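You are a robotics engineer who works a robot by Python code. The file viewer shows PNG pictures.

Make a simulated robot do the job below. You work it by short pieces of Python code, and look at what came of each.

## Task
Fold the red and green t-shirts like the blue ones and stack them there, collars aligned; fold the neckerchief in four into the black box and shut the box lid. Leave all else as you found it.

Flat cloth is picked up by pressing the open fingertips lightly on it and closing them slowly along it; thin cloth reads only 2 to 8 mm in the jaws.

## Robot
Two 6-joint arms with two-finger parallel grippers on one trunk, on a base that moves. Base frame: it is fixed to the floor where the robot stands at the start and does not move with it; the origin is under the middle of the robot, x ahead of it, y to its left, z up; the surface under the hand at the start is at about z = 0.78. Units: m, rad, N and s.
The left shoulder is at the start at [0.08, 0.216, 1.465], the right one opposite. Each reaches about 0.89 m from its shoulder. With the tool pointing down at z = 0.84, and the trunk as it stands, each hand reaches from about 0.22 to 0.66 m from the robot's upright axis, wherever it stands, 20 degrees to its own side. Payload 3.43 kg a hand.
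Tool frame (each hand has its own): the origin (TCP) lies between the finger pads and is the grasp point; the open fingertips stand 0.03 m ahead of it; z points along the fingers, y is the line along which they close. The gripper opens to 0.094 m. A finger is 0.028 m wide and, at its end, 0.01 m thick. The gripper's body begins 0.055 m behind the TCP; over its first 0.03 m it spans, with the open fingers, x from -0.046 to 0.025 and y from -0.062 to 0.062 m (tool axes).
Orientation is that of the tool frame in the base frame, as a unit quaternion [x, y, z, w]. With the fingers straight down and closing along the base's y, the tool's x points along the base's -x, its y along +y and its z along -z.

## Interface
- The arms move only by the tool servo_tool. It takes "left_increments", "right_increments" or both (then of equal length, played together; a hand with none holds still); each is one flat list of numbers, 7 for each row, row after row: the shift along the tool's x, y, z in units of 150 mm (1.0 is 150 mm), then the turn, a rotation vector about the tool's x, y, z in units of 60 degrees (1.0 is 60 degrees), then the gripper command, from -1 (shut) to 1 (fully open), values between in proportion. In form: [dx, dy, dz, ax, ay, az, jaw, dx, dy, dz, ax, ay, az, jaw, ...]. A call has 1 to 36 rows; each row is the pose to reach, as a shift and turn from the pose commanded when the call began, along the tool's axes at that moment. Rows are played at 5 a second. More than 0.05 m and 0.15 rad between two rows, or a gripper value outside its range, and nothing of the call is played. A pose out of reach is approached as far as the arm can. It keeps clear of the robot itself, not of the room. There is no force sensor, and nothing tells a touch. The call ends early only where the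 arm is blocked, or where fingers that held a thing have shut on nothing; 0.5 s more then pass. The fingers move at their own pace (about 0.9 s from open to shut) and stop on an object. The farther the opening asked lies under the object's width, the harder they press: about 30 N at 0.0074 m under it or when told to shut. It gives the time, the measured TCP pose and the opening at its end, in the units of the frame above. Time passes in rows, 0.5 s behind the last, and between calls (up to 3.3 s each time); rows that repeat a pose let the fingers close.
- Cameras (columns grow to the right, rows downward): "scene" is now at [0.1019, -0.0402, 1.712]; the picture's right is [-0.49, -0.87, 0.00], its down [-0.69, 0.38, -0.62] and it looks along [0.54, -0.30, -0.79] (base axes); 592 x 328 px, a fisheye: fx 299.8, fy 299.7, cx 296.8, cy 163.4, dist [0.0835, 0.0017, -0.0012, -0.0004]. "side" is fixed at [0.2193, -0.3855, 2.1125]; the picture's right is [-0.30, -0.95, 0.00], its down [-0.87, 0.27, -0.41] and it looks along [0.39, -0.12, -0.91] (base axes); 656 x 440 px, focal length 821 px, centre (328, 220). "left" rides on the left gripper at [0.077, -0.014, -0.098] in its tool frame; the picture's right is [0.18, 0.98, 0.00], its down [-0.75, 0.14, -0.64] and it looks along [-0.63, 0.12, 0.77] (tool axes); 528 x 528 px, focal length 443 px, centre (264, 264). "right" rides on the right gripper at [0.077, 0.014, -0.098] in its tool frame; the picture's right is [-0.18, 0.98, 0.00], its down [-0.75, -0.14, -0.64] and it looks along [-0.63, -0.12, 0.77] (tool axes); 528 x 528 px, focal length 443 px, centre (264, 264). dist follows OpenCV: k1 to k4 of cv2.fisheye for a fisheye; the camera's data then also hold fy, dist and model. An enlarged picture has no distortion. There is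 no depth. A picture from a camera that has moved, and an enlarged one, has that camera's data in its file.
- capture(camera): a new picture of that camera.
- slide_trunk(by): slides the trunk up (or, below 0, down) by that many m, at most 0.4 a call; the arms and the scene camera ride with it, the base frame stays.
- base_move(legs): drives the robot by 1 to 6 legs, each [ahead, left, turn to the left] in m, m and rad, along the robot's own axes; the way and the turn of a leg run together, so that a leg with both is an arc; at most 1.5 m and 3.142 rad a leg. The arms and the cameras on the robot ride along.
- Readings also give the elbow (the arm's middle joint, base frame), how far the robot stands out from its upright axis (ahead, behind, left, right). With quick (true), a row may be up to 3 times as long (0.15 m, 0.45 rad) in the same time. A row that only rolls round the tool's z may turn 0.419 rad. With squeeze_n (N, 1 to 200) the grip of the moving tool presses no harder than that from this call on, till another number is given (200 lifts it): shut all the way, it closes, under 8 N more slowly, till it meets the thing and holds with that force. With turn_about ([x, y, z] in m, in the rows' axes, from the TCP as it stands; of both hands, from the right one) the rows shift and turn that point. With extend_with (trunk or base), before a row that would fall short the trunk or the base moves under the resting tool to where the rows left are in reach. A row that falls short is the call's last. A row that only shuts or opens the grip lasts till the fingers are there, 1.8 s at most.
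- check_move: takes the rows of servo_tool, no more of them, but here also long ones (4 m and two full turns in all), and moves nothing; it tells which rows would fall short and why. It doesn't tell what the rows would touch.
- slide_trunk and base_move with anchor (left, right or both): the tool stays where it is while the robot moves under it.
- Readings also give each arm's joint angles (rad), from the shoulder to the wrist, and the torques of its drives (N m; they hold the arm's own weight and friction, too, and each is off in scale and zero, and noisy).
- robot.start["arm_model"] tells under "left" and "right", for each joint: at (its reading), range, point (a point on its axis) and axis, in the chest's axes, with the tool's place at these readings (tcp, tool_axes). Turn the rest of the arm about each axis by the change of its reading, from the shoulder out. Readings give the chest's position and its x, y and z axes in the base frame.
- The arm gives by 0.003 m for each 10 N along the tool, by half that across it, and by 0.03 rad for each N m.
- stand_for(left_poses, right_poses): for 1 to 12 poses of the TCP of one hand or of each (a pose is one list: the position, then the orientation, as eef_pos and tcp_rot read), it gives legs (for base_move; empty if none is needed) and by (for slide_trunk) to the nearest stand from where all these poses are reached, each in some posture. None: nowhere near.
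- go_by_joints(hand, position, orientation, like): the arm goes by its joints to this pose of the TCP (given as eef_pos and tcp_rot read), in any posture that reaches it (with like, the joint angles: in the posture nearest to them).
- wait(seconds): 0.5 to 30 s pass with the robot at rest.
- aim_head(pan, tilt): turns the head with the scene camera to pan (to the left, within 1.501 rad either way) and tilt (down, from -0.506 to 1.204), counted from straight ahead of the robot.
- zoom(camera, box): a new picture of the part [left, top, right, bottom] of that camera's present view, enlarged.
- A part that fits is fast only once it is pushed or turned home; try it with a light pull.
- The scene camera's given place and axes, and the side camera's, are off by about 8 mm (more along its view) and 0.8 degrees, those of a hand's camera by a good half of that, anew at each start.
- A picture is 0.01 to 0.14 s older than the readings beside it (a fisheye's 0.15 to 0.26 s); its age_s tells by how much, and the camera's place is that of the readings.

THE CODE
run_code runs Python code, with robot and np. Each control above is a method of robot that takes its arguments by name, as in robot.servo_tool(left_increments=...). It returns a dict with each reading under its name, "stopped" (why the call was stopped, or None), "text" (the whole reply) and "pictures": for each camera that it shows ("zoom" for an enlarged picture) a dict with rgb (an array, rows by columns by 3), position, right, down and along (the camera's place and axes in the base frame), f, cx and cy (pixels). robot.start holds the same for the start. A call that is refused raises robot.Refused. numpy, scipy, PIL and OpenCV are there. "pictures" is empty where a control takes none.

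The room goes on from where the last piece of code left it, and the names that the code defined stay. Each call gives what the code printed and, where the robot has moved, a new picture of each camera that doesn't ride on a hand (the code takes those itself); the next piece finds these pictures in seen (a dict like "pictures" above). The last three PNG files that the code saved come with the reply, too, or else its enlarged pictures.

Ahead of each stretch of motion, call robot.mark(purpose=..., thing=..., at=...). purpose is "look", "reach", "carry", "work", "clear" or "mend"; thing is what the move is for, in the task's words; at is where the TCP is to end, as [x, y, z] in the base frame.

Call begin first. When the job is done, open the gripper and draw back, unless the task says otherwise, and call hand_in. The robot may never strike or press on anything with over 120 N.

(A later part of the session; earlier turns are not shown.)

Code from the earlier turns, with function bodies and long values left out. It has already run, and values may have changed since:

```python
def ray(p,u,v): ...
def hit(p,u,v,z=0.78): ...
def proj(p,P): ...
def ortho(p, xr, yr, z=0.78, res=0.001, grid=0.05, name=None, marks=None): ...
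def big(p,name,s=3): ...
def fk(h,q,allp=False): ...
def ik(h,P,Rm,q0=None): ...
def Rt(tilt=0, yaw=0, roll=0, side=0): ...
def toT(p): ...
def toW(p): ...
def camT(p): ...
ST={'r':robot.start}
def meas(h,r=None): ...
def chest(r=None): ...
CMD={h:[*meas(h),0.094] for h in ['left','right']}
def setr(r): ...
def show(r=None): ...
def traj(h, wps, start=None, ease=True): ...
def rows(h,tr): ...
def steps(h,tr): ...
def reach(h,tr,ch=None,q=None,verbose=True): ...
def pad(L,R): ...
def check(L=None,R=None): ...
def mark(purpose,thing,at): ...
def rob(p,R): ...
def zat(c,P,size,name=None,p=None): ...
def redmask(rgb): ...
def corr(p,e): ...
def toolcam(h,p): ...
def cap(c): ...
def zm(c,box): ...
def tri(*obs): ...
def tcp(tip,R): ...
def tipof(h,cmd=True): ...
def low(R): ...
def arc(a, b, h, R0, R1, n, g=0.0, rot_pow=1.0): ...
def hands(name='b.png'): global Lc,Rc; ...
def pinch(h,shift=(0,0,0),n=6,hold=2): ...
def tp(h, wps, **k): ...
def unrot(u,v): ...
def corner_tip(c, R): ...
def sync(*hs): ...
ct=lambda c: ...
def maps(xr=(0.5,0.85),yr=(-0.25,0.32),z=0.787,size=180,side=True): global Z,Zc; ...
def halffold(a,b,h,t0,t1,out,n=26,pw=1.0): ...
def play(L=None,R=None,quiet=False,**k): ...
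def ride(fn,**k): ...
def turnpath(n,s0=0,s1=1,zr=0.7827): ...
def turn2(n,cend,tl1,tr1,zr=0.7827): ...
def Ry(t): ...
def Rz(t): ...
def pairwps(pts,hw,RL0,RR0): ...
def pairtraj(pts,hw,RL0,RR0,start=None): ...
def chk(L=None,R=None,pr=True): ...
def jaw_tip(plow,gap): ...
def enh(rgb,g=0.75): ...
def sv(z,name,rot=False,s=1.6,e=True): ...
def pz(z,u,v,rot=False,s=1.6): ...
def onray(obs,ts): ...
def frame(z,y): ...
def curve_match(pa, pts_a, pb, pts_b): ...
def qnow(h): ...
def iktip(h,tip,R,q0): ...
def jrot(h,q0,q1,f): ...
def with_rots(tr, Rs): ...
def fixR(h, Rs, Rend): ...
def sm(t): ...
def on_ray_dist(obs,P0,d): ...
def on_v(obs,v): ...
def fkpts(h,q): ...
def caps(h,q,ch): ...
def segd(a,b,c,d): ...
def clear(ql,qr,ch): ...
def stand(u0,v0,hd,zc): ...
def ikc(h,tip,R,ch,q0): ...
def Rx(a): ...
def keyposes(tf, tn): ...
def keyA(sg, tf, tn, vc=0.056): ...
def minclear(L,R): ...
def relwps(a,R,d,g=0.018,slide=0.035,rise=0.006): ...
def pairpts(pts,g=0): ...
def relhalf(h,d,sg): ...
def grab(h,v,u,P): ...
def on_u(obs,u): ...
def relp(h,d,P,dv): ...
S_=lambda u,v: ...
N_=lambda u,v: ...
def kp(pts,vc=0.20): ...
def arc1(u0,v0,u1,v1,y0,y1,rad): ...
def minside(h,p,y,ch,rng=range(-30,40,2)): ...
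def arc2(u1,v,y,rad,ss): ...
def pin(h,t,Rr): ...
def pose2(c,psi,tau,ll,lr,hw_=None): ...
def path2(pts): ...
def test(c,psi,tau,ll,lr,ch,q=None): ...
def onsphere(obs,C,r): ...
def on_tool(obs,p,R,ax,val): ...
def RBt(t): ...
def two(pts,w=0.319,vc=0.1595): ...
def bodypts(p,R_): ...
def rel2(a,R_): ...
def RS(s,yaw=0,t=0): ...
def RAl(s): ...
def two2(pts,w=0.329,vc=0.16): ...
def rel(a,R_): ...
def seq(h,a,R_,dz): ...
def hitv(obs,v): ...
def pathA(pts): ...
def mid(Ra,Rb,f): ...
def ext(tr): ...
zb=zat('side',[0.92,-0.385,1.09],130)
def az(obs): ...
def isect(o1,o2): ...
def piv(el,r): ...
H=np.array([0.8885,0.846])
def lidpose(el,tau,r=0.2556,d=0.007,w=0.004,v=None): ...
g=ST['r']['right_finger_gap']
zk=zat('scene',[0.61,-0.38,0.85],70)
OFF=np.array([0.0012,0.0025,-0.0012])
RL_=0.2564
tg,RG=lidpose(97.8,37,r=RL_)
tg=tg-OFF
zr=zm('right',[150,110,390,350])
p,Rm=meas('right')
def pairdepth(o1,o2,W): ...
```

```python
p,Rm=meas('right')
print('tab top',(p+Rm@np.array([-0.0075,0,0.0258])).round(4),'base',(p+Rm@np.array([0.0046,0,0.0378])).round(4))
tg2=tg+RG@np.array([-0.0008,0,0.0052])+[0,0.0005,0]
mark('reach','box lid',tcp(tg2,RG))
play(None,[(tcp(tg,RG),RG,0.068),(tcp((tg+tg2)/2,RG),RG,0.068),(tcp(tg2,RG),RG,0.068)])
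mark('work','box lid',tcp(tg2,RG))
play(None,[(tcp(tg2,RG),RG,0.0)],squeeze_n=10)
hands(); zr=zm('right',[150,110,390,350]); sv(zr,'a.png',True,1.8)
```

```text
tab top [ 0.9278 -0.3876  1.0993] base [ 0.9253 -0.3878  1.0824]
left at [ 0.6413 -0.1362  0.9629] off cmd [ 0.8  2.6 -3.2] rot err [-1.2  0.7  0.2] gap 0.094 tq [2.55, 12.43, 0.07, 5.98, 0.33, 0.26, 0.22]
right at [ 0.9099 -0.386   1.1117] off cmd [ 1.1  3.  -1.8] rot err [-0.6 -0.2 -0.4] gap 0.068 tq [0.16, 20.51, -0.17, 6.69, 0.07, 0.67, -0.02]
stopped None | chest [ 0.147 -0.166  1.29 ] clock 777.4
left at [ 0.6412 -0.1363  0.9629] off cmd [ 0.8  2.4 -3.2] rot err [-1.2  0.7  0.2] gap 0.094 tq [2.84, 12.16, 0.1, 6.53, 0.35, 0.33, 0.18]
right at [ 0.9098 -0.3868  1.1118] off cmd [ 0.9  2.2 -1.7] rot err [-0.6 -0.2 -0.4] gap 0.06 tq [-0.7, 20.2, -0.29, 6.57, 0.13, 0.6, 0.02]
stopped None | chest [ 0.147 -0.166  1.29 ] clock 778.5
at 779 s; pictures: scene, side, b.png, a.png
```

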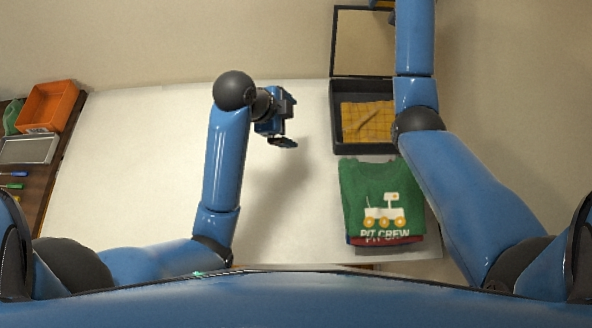

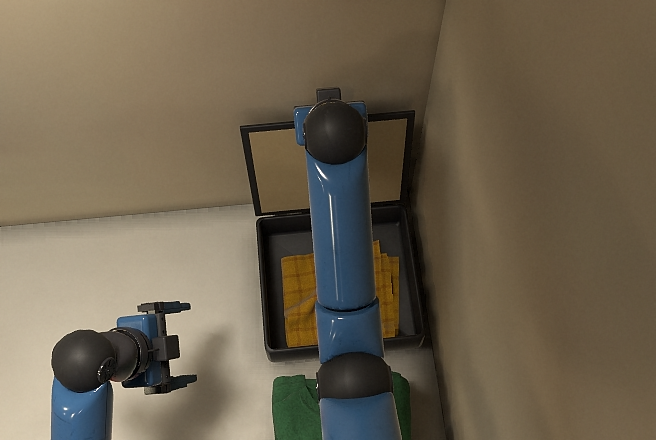

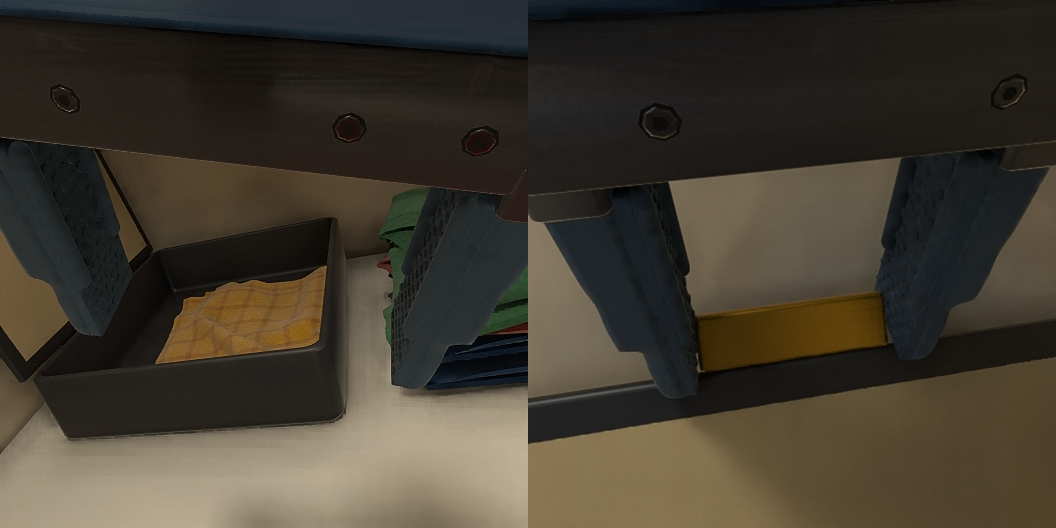

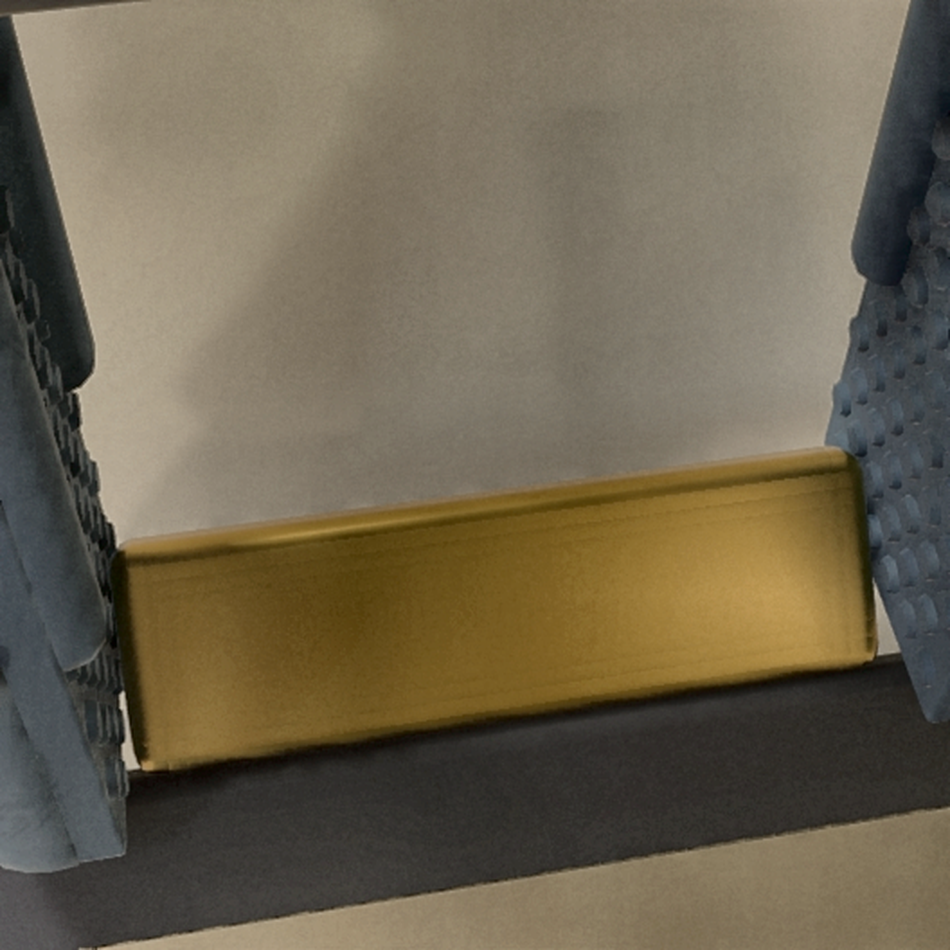

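```python
p,Rm=meas('right')
print(*pairdepth(pz(zr,113,560,True,1.8),pz(zr,863,470,True,1.8),0.06),*pairdepth(pz(zr,140,768,True,1.8),pz(zr,877,658,True,1.8),0.06))
PT=np.array([-0.0055,0,0.0245])
OFF=p-CMD['right'][0]
P0=CMD['right'][0]+CMD['right'][1]@PT; Hc=np.array([H[0]-OFF[0],H[1]-OFF[2]])
r0=np.hypot(P0[0]-Hc[0],P0[2]-Hc[1]); el0=np.degrees(np.arctan2(P0[2]-Hc[1],Hc[0]-P0[0])); print(P0,r0,el0)
from scipy.interpolate import PchipInterpolator
tauf=PchipInterpolator([0,10,25,40,55,70,85,el0+0.01],[14,23,33,41,45,45,41,37])
def arc(els,g=0.0,dv=0):
    out=[]
    for el in els:
        R_=Rt(float(tauf(np.clip(el,0,el0)))); e=np.radians(el)
        P=np.array([Hc[0]-r0*np.cos(e),P0[1]+dv*(el0-el)/el0,Hc[1]+r0*np.sin(e)]); out.append((P-R_@PT,R_,g))
    return out
els1=el0-np.cumsum([2,4,6,7,7,7,7,5,3]); print(els1)
full=arc(list(els1)+[45,38,30,22,14,8,4,1],dv=0.001)
print(chk(None,full)); minclear(None,full)
R=arc(els1,dv=0.001)
mark('work','box lid',full[-1][0])
play(None,R,squeeze_n=10)
hands(); zr=zm('right',[130,90,410,370]); sv(zr,'a.png',True,1.8)
```

```text
[-0.0064  0.0296  0.0198] [-0.0053 -0.0304  0.0212] [0.005  0.0299 0.0319] [ 0.0055 -0.0301  0.0328]
[ 0.9279665  -0.389       1.09726106] 0.25279074209913116 99.19361330291092
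[97.1936133 93.1936133 87.1936133 80.1936133 73.1936133 66.1936133
 59.1936133 54.1936133 51.1936133]
every row is in reach
True
clear [0.19 0.19 0.19 0.19 0.2  0.19 0.18 0.17 0.17 0.17 0.16 0.16 0.16 0.16
 0.15 0.15 0.15] ik 0.0
left at [ 0.6408 -0.137   0.9634] off cmd [ 0.3  1.7 -2.7] rot err [-1.2  0.7  0.2] gap 0.094 tq [2.68, 11.5, 0.02, 6.72, 0.27, 0.32, 0.23]
right at [ 0.7085 -0.3856  1.0568] off cmd [ 0.4  2.9 -1.5] rot err [-0.4 -0.3 -0.4] gap 0.06 tq [-2.1, 12.53, -0.11, 5.49, 0.46, 0.78, -0.16]
stopped None | chest [ 0.147 -0.167  1.29 ] clock 780.7
at 781 s; pictures: scene, side, b.png, a.png
```

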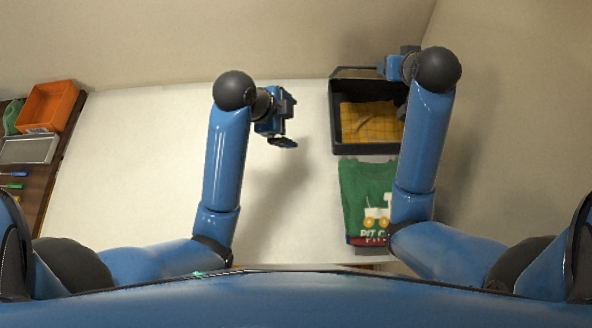

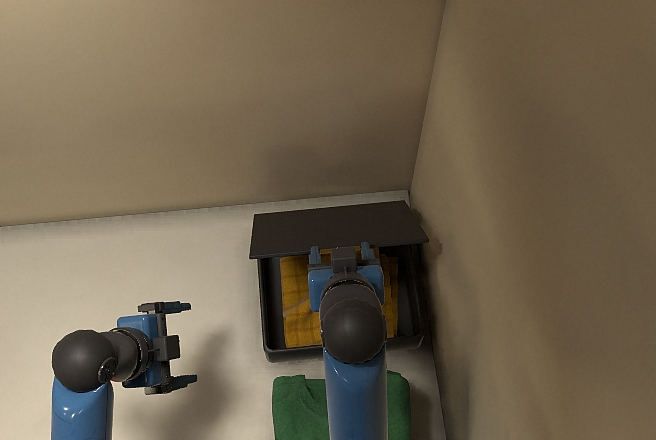

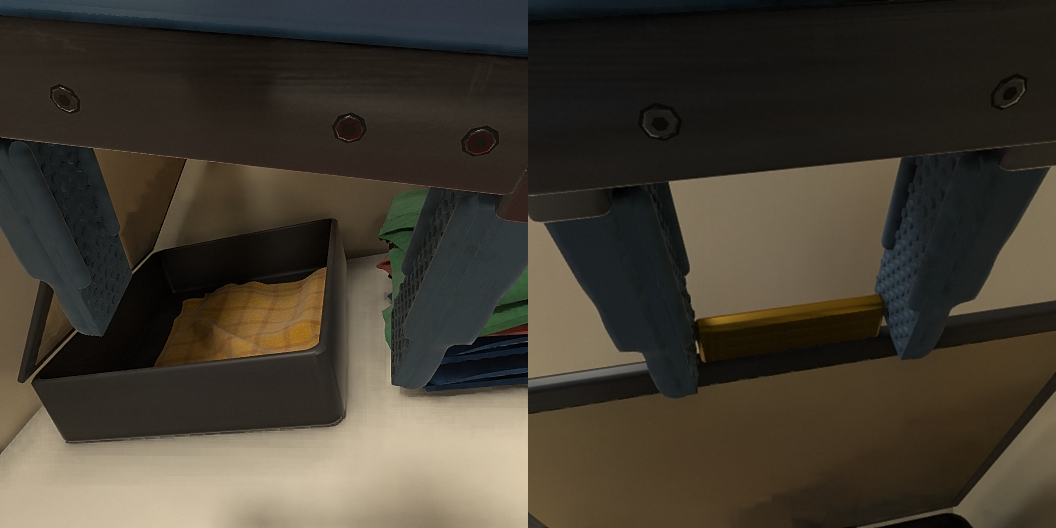

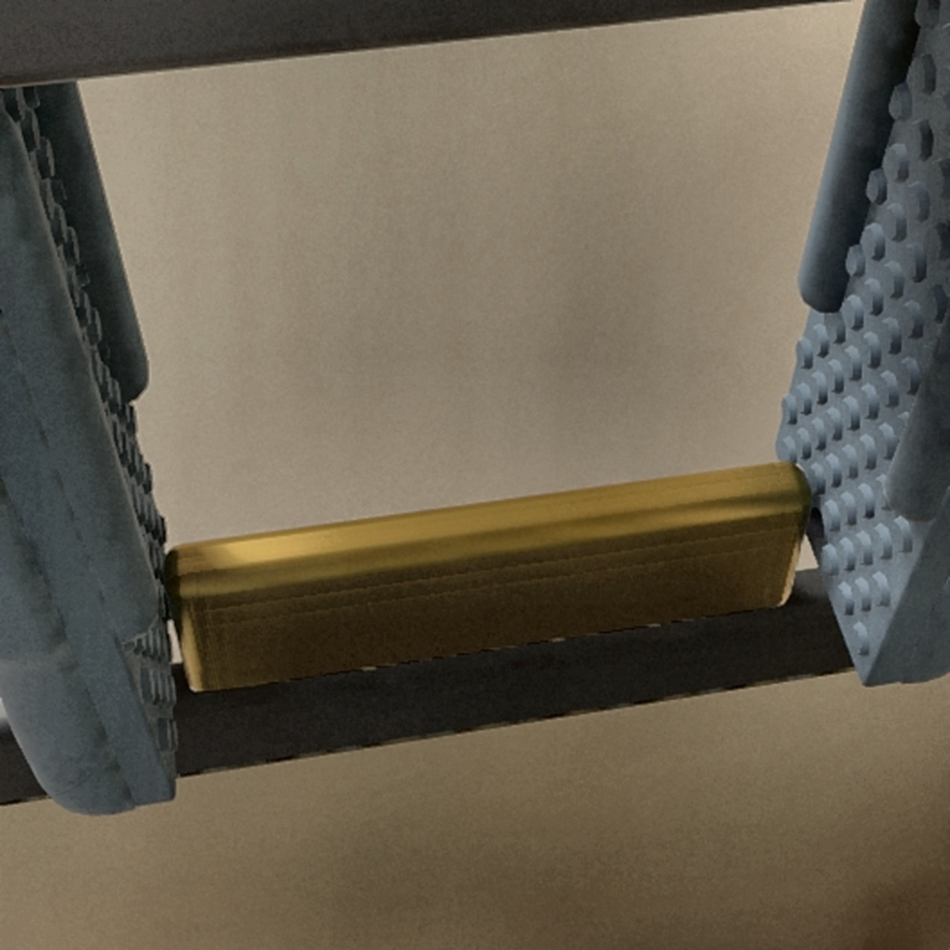

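```python
p,Rm=meas('right')
a1,a2=pairdepth(pz(zr,167,585,True,1.8),pz(zr,810,497,True,1.8),0.06); b1,b2=pairdepth(pz(zr,188,690,True,1.8),pz(zr,790,603,True,1.8),0.06)
print('top',a1,a2,'base',b1,b2)
T_=p+Rm@((a1+a2)/2); B_=p+Rm@((b1+b2)/2); print(T_.round(4),B_.round(4),'r base',np.hypot(B_[0]-H[0],B_[2]-H[1]).round(4))
zd=zat('side',[0.77,-0.385,0.85],220); sv(zd,'c.png')
zl=zm('left',[160,60,528,428]); sv(zl,'b.png',True,1.8)
```

```text
top [-0.0039  0.0298  0.0217] [-0.0034 -0.0302  0.0226] base [-0.0012  0.0302  0.0363] [-0.0006 -0.0298  0.0373]
[ 0.7267 -0.3861  1.0437] [ 0.7351 -0.3858  1.0314] r base 0.2406
at 781 s; pictures: c.png, b.png
```

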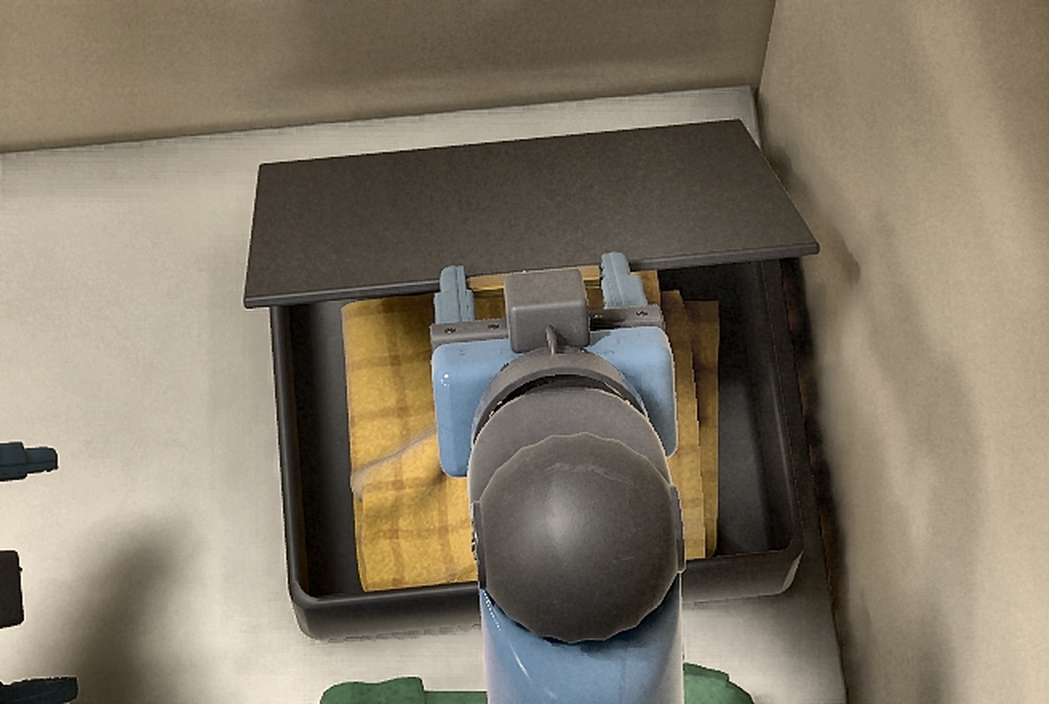

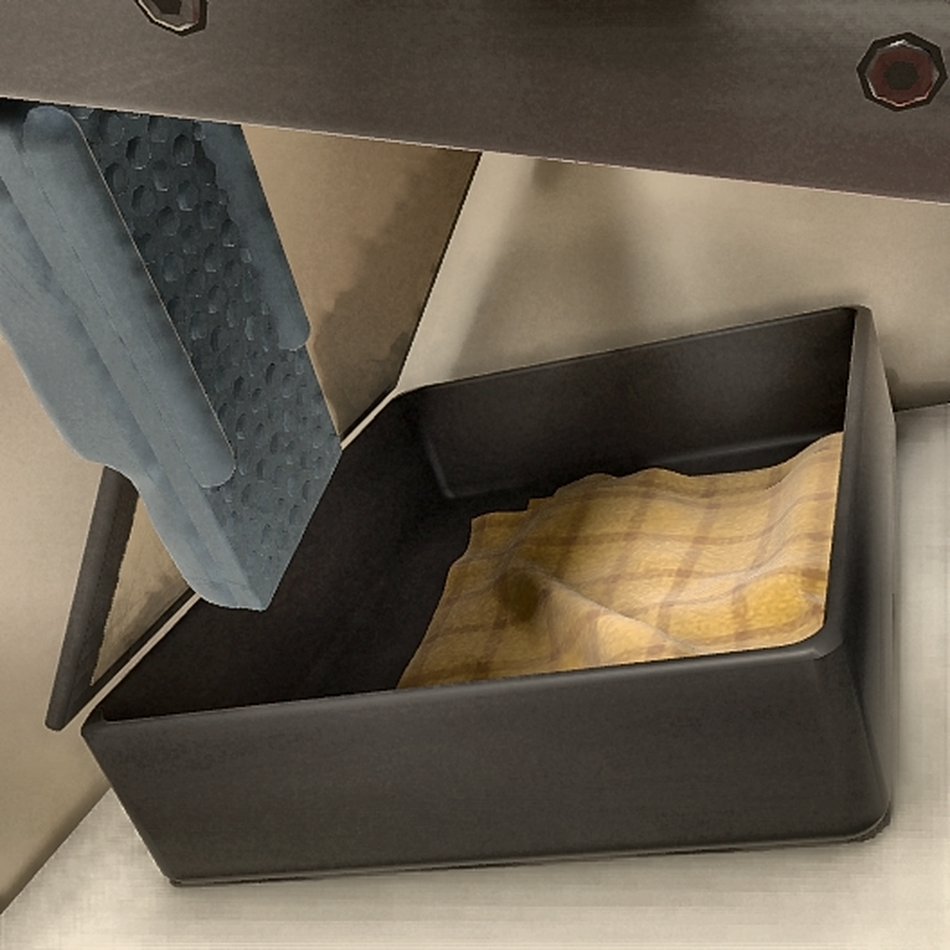

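```python
R=arc([49,45,39,32,25,18,12,7,3.5,1.4],dv=0.0)
for q_ in R[-3:]:
    c_=q_[0]+q_[1]@np.array([0.014,0,0.03]); print('near corner',c_.round(4))
if chk(None,R):
    mark('work','box lid',R[-1][0]); play(None,R,squeeze_n=10)
    hands(); zl=zm('left',[100,60,528,488]); sv(zl,'a.png',True,1.8)
    zd=zat('side',[0.75,-0.385,0.85],220); sv(zd,'c.png')
```

```text
near corner [ 0.6203 -0.389   0.8665]
near corner [ 0.6183 -0.389   0.8521]
near corner [ 0.6175 -0.389   0.8434]
every row is in reach
left at [ 0.6409 -0.1365  0.9633] off cmd [ 0.4  2.3 -2.8] rot err [-1.2  0.7  0.2] gap 0.094 tq [2.43, 11.94, -0.4, 6.41, 0.34, 0.31, 0.21]
right at [ 0.6238 -0.3867  0.875 ] off cmd [ 0.7  2.3 -1.1] rot err [-0.4  0.1 -0.2] gap 0.06 tq [-0.77, 10.16, -0.1, 7.95, -0.14, 0.43, 0.23]
stopped None | chest [ 0.147 -0.166  1.29 ] clock 783.2
at 783 s; pictures: scene, side, b.png, a.png, c.png
```

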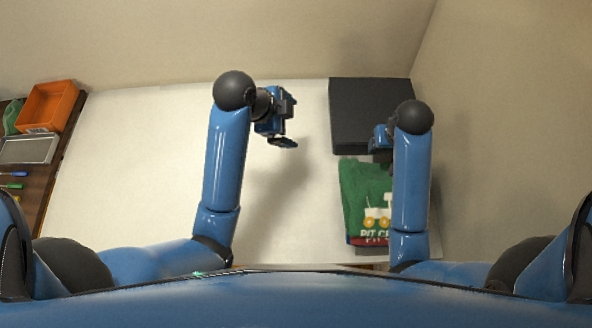

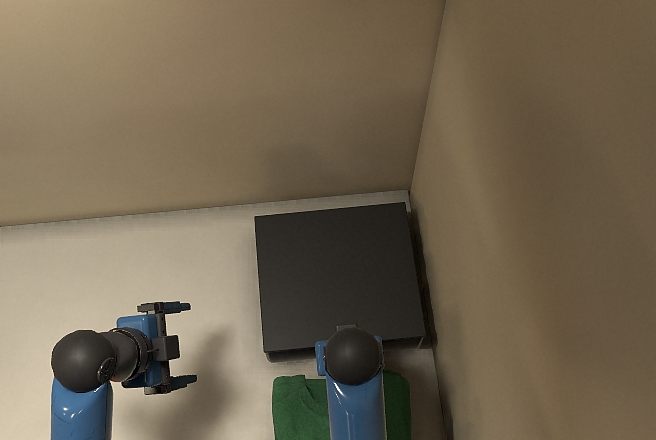

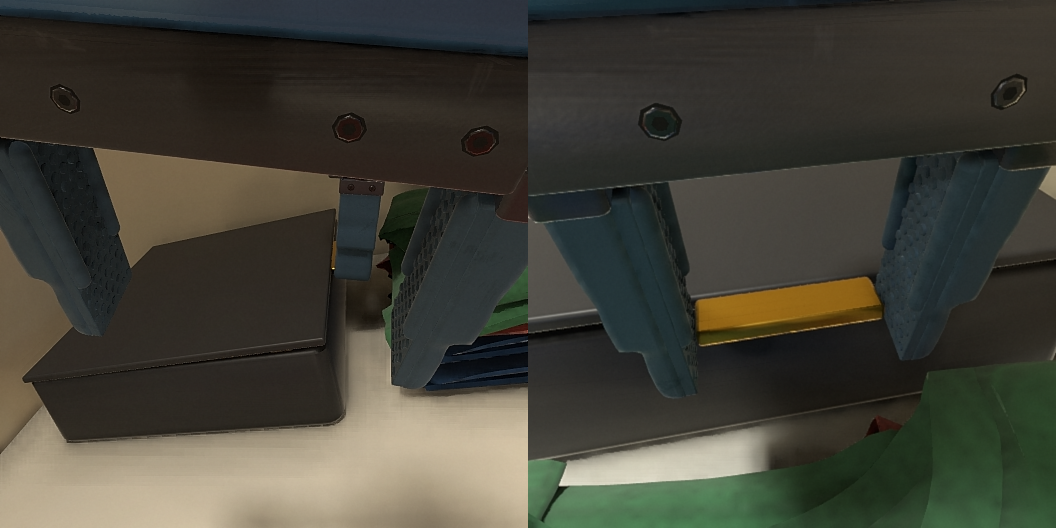

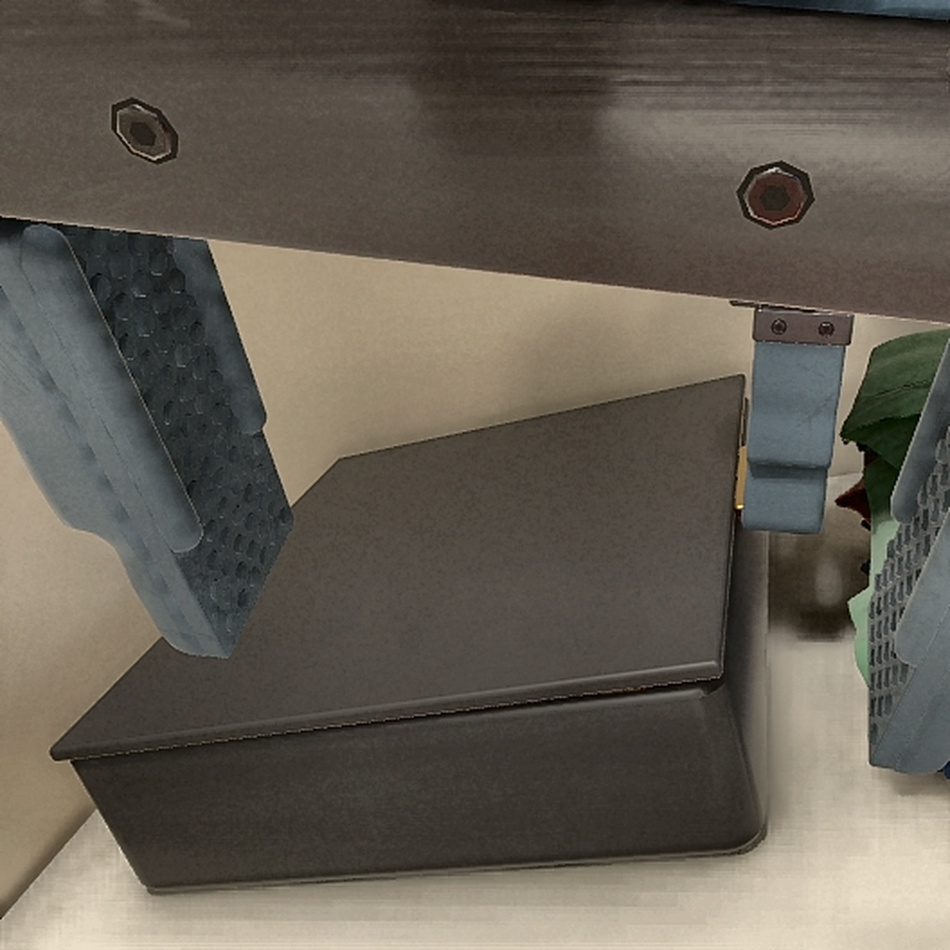

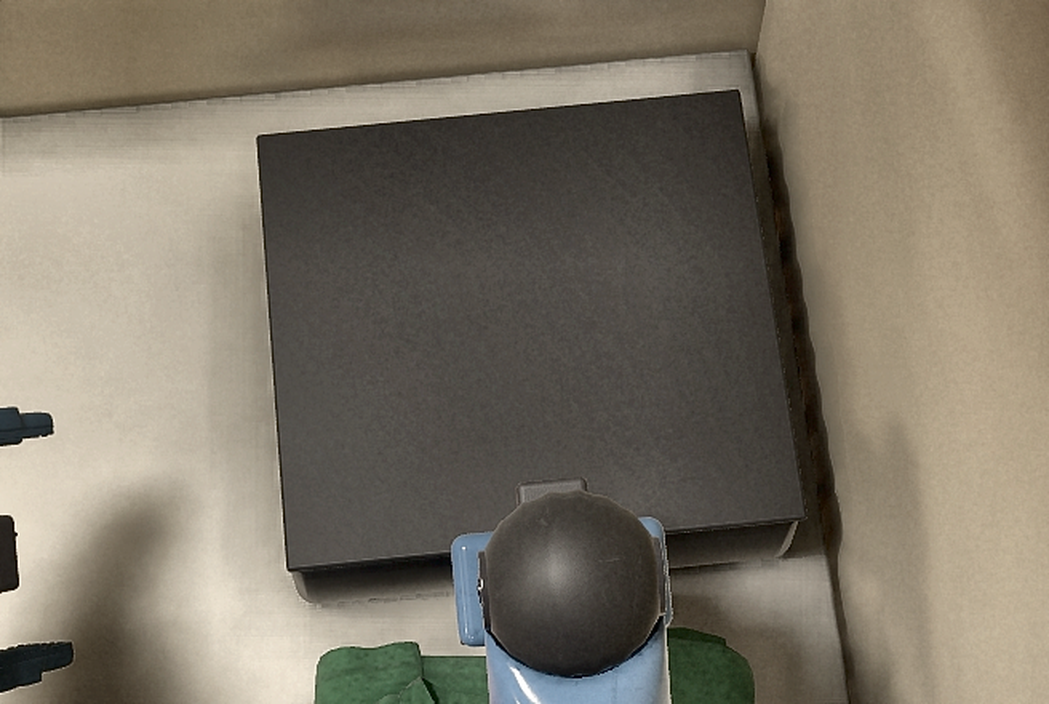

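```python
pc,Rc_,_=CMD['right']
pd=pc+[0,0,-0.0042]
mark('work','box lid',pd)
play(None,[(pd,Rc_,0.0)],squeeze_n=10,quiet=True)
mark('clear','box lid',[0.66,-0.385,1.05])
a=tipof('right')
R=[(pd,Rc_,0.072)]
CMD_g=None
R+=[(tcp(p_,R_),R_,g) for p_,R_,g in traj('right',[(a+[-0.001,0,0.035],Rt(19),0.076,3),(a+[0.012,0,0.10],Rt(31),0.094,3),(np.array([0.68,-0.385,1.03]),Rt(44),0.094,4)],start=(a,Rc_,0.072))]
if chk(None,R):
    play(None,R,squeeze_n=200)
    hands(); zl=zm('left',[100,60,528,488]); sv(zl,'a.png',True,1.8)
    z=zat('scene',[0.62,-0.38,0.84],190); sv(z,'c.png')
```

```text
every row is in reach
left at [ 0.6409 -0.1365  0.9633] off cmd [ 0.4  2.3 -2.8] rot err [-1.2  0.7  0.2] gap 0.094 tq [2.71, 12.28, 0.08, 6.25, 0.36, 0.26, 0.19]
right at [ 0.6602 -0.3811  1.0507] off cmd [ 1.1  3.9 -0.9] rot err [-0.6  0.1 -0.8] gap 0.094 tq [-0.15, 10.13, -0.15, 5.24, 0.15, 0.78, -0.02]
stopped None | chest [ 0.147 -0.166  1.29 ] clock 786.5
at 786 s; pictures: scene, side, b.png, a.png, c.png
```

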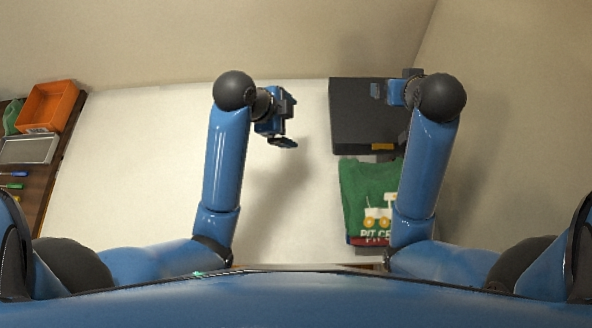

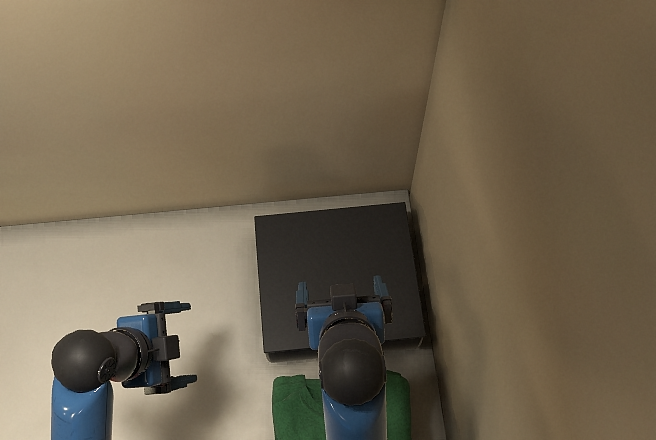

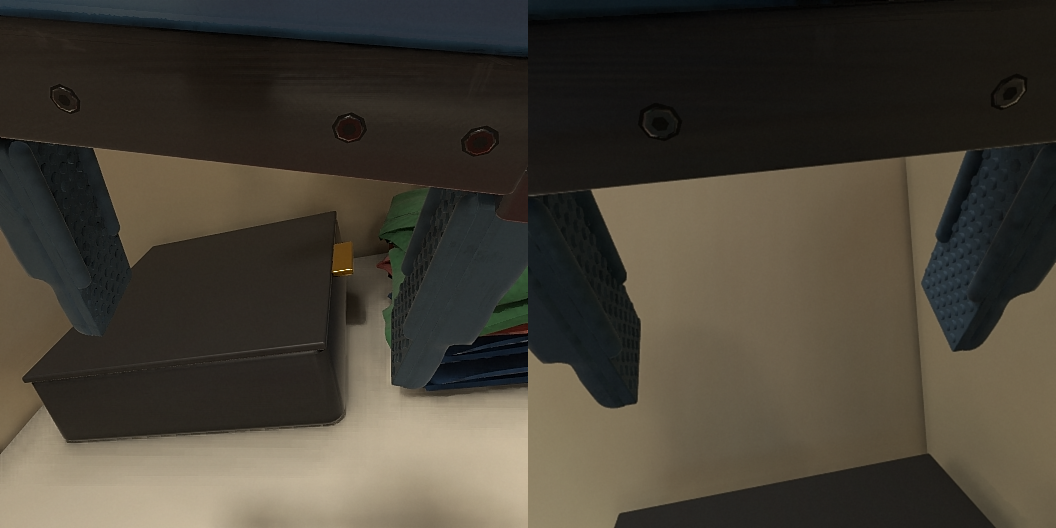

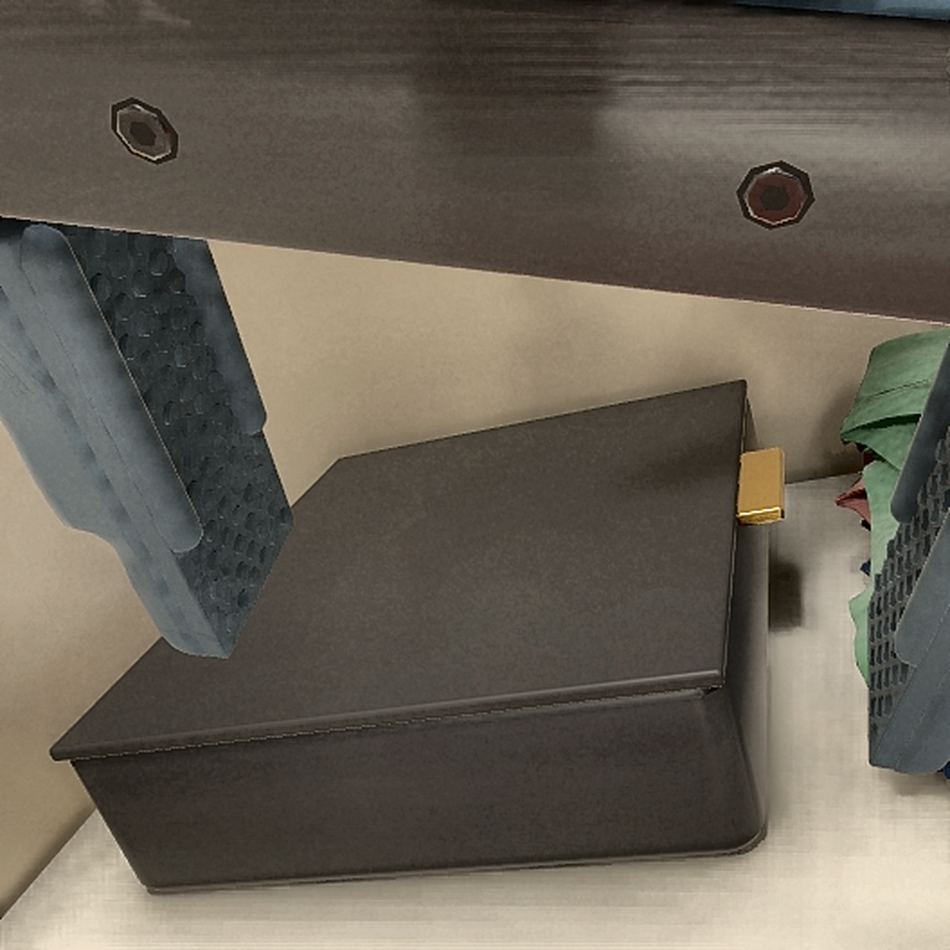

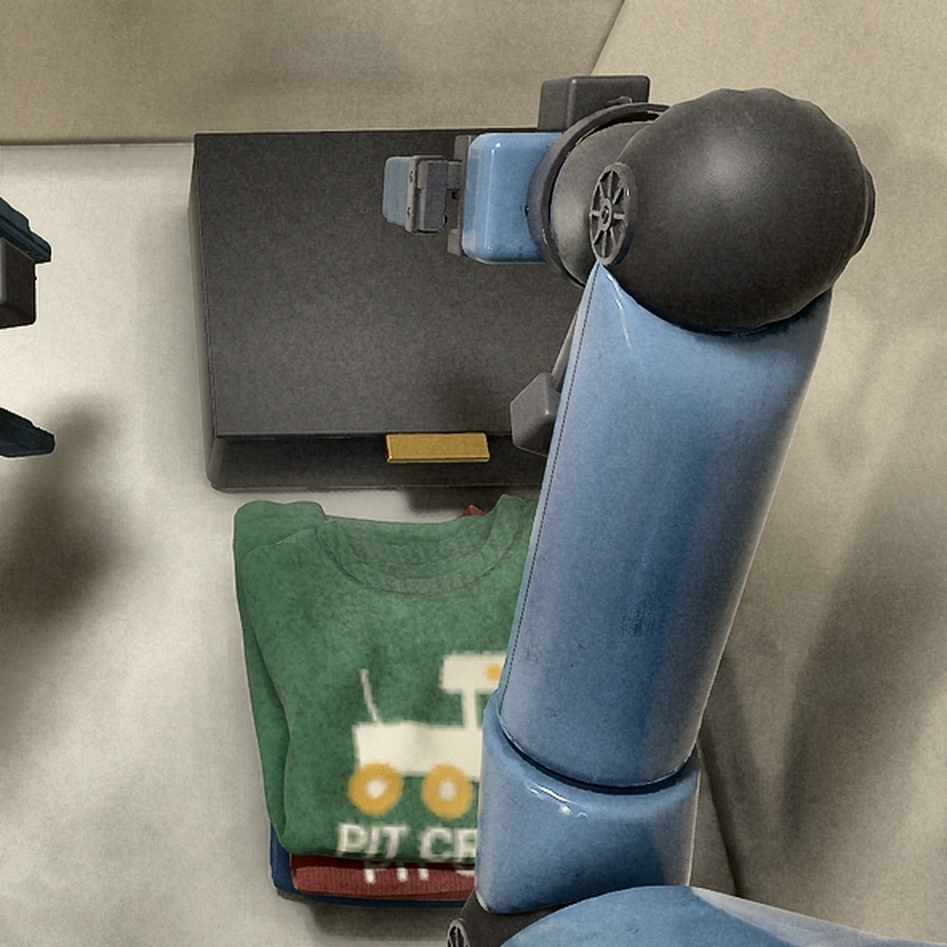

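```python
zl=zm('left',[180,130,300,250]); sv(zl,'a.png',True,1.8)
zl2=zm('left',[400,90,520,210]); sv(zl2,'b.png',True,1.8)
zd=zat('side',[0.76,-0.385,0.85],220)
for nm,(a,b) in dict(FL=(258,137),FR=(738,90),NL=(288,570),NR=(805,518)).items(): print(nm)
sv(zd,'c.png')
```

```text
FL
FR
NL
NR
at 786 s; pictures: a.png, b.png, c.png
```

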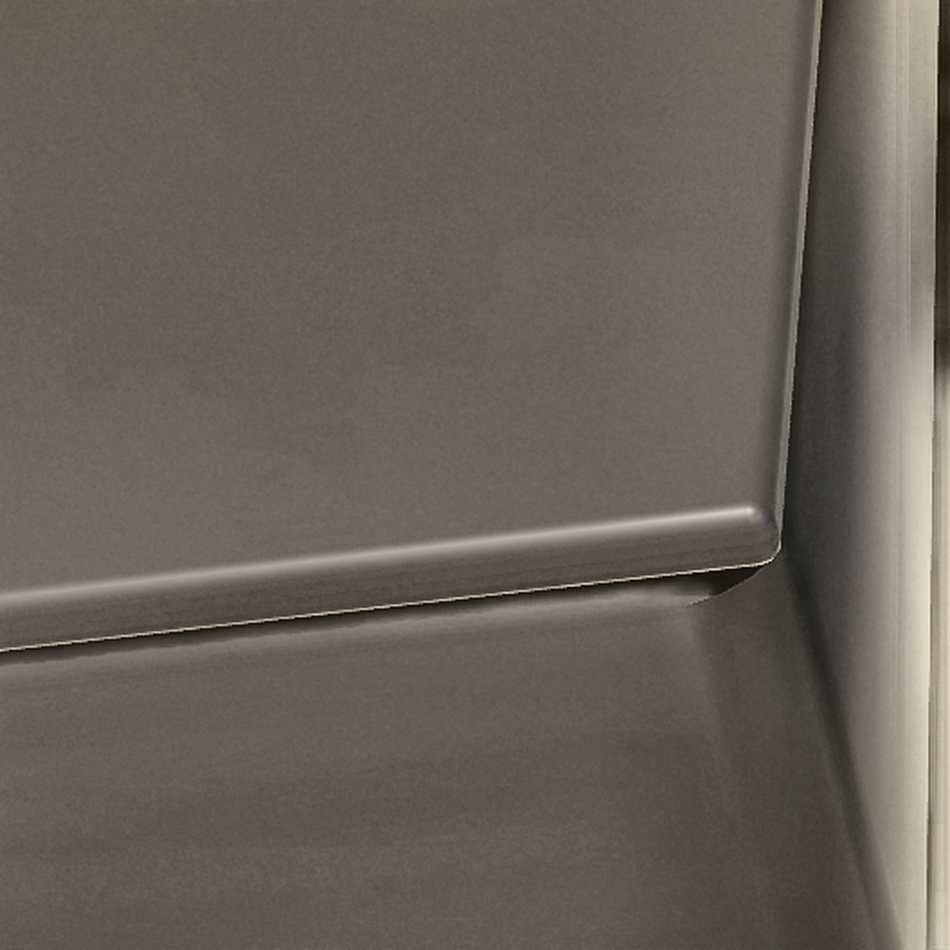

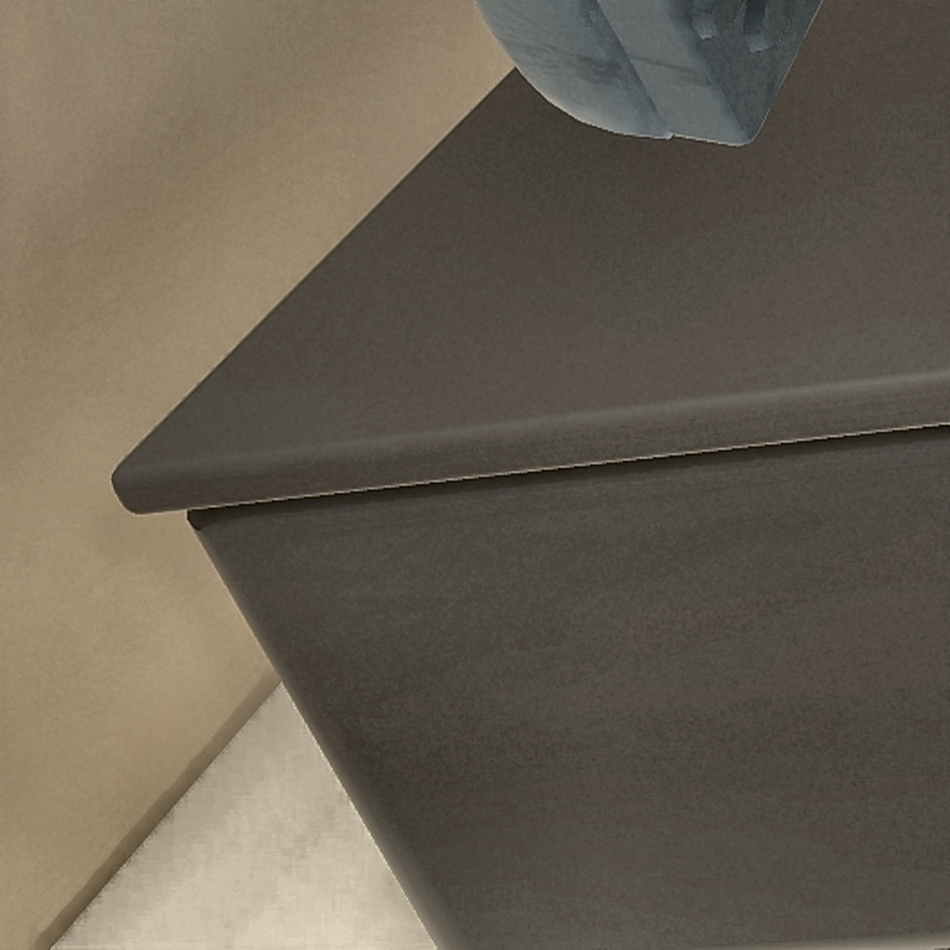

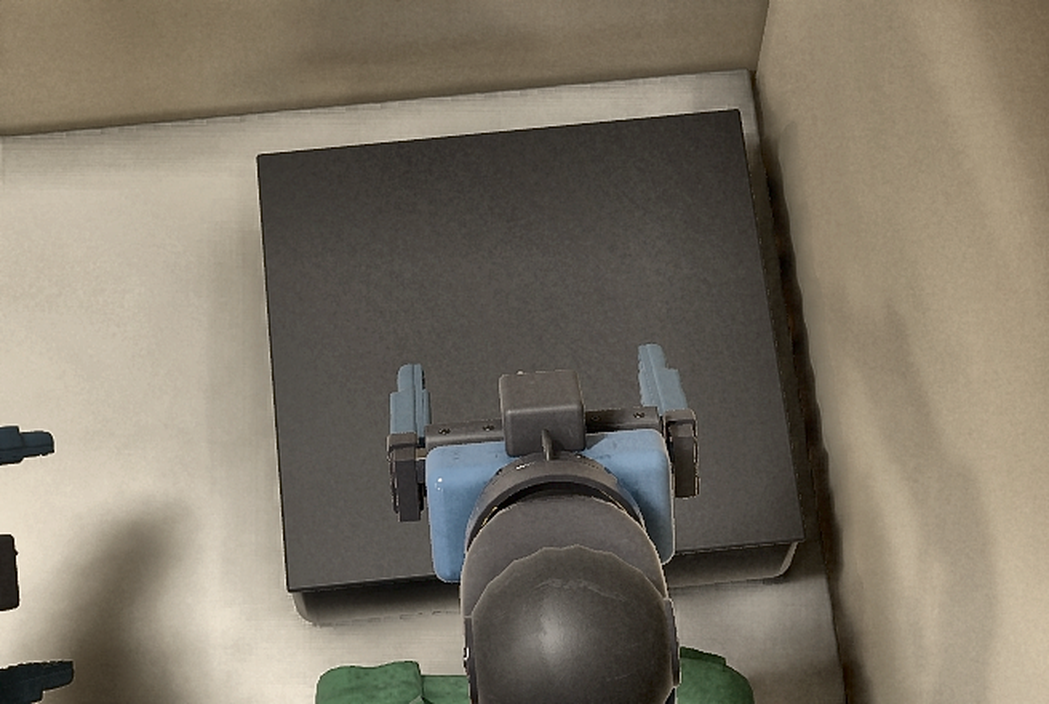

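Request:
hand_in()

```text
Handed in.
```

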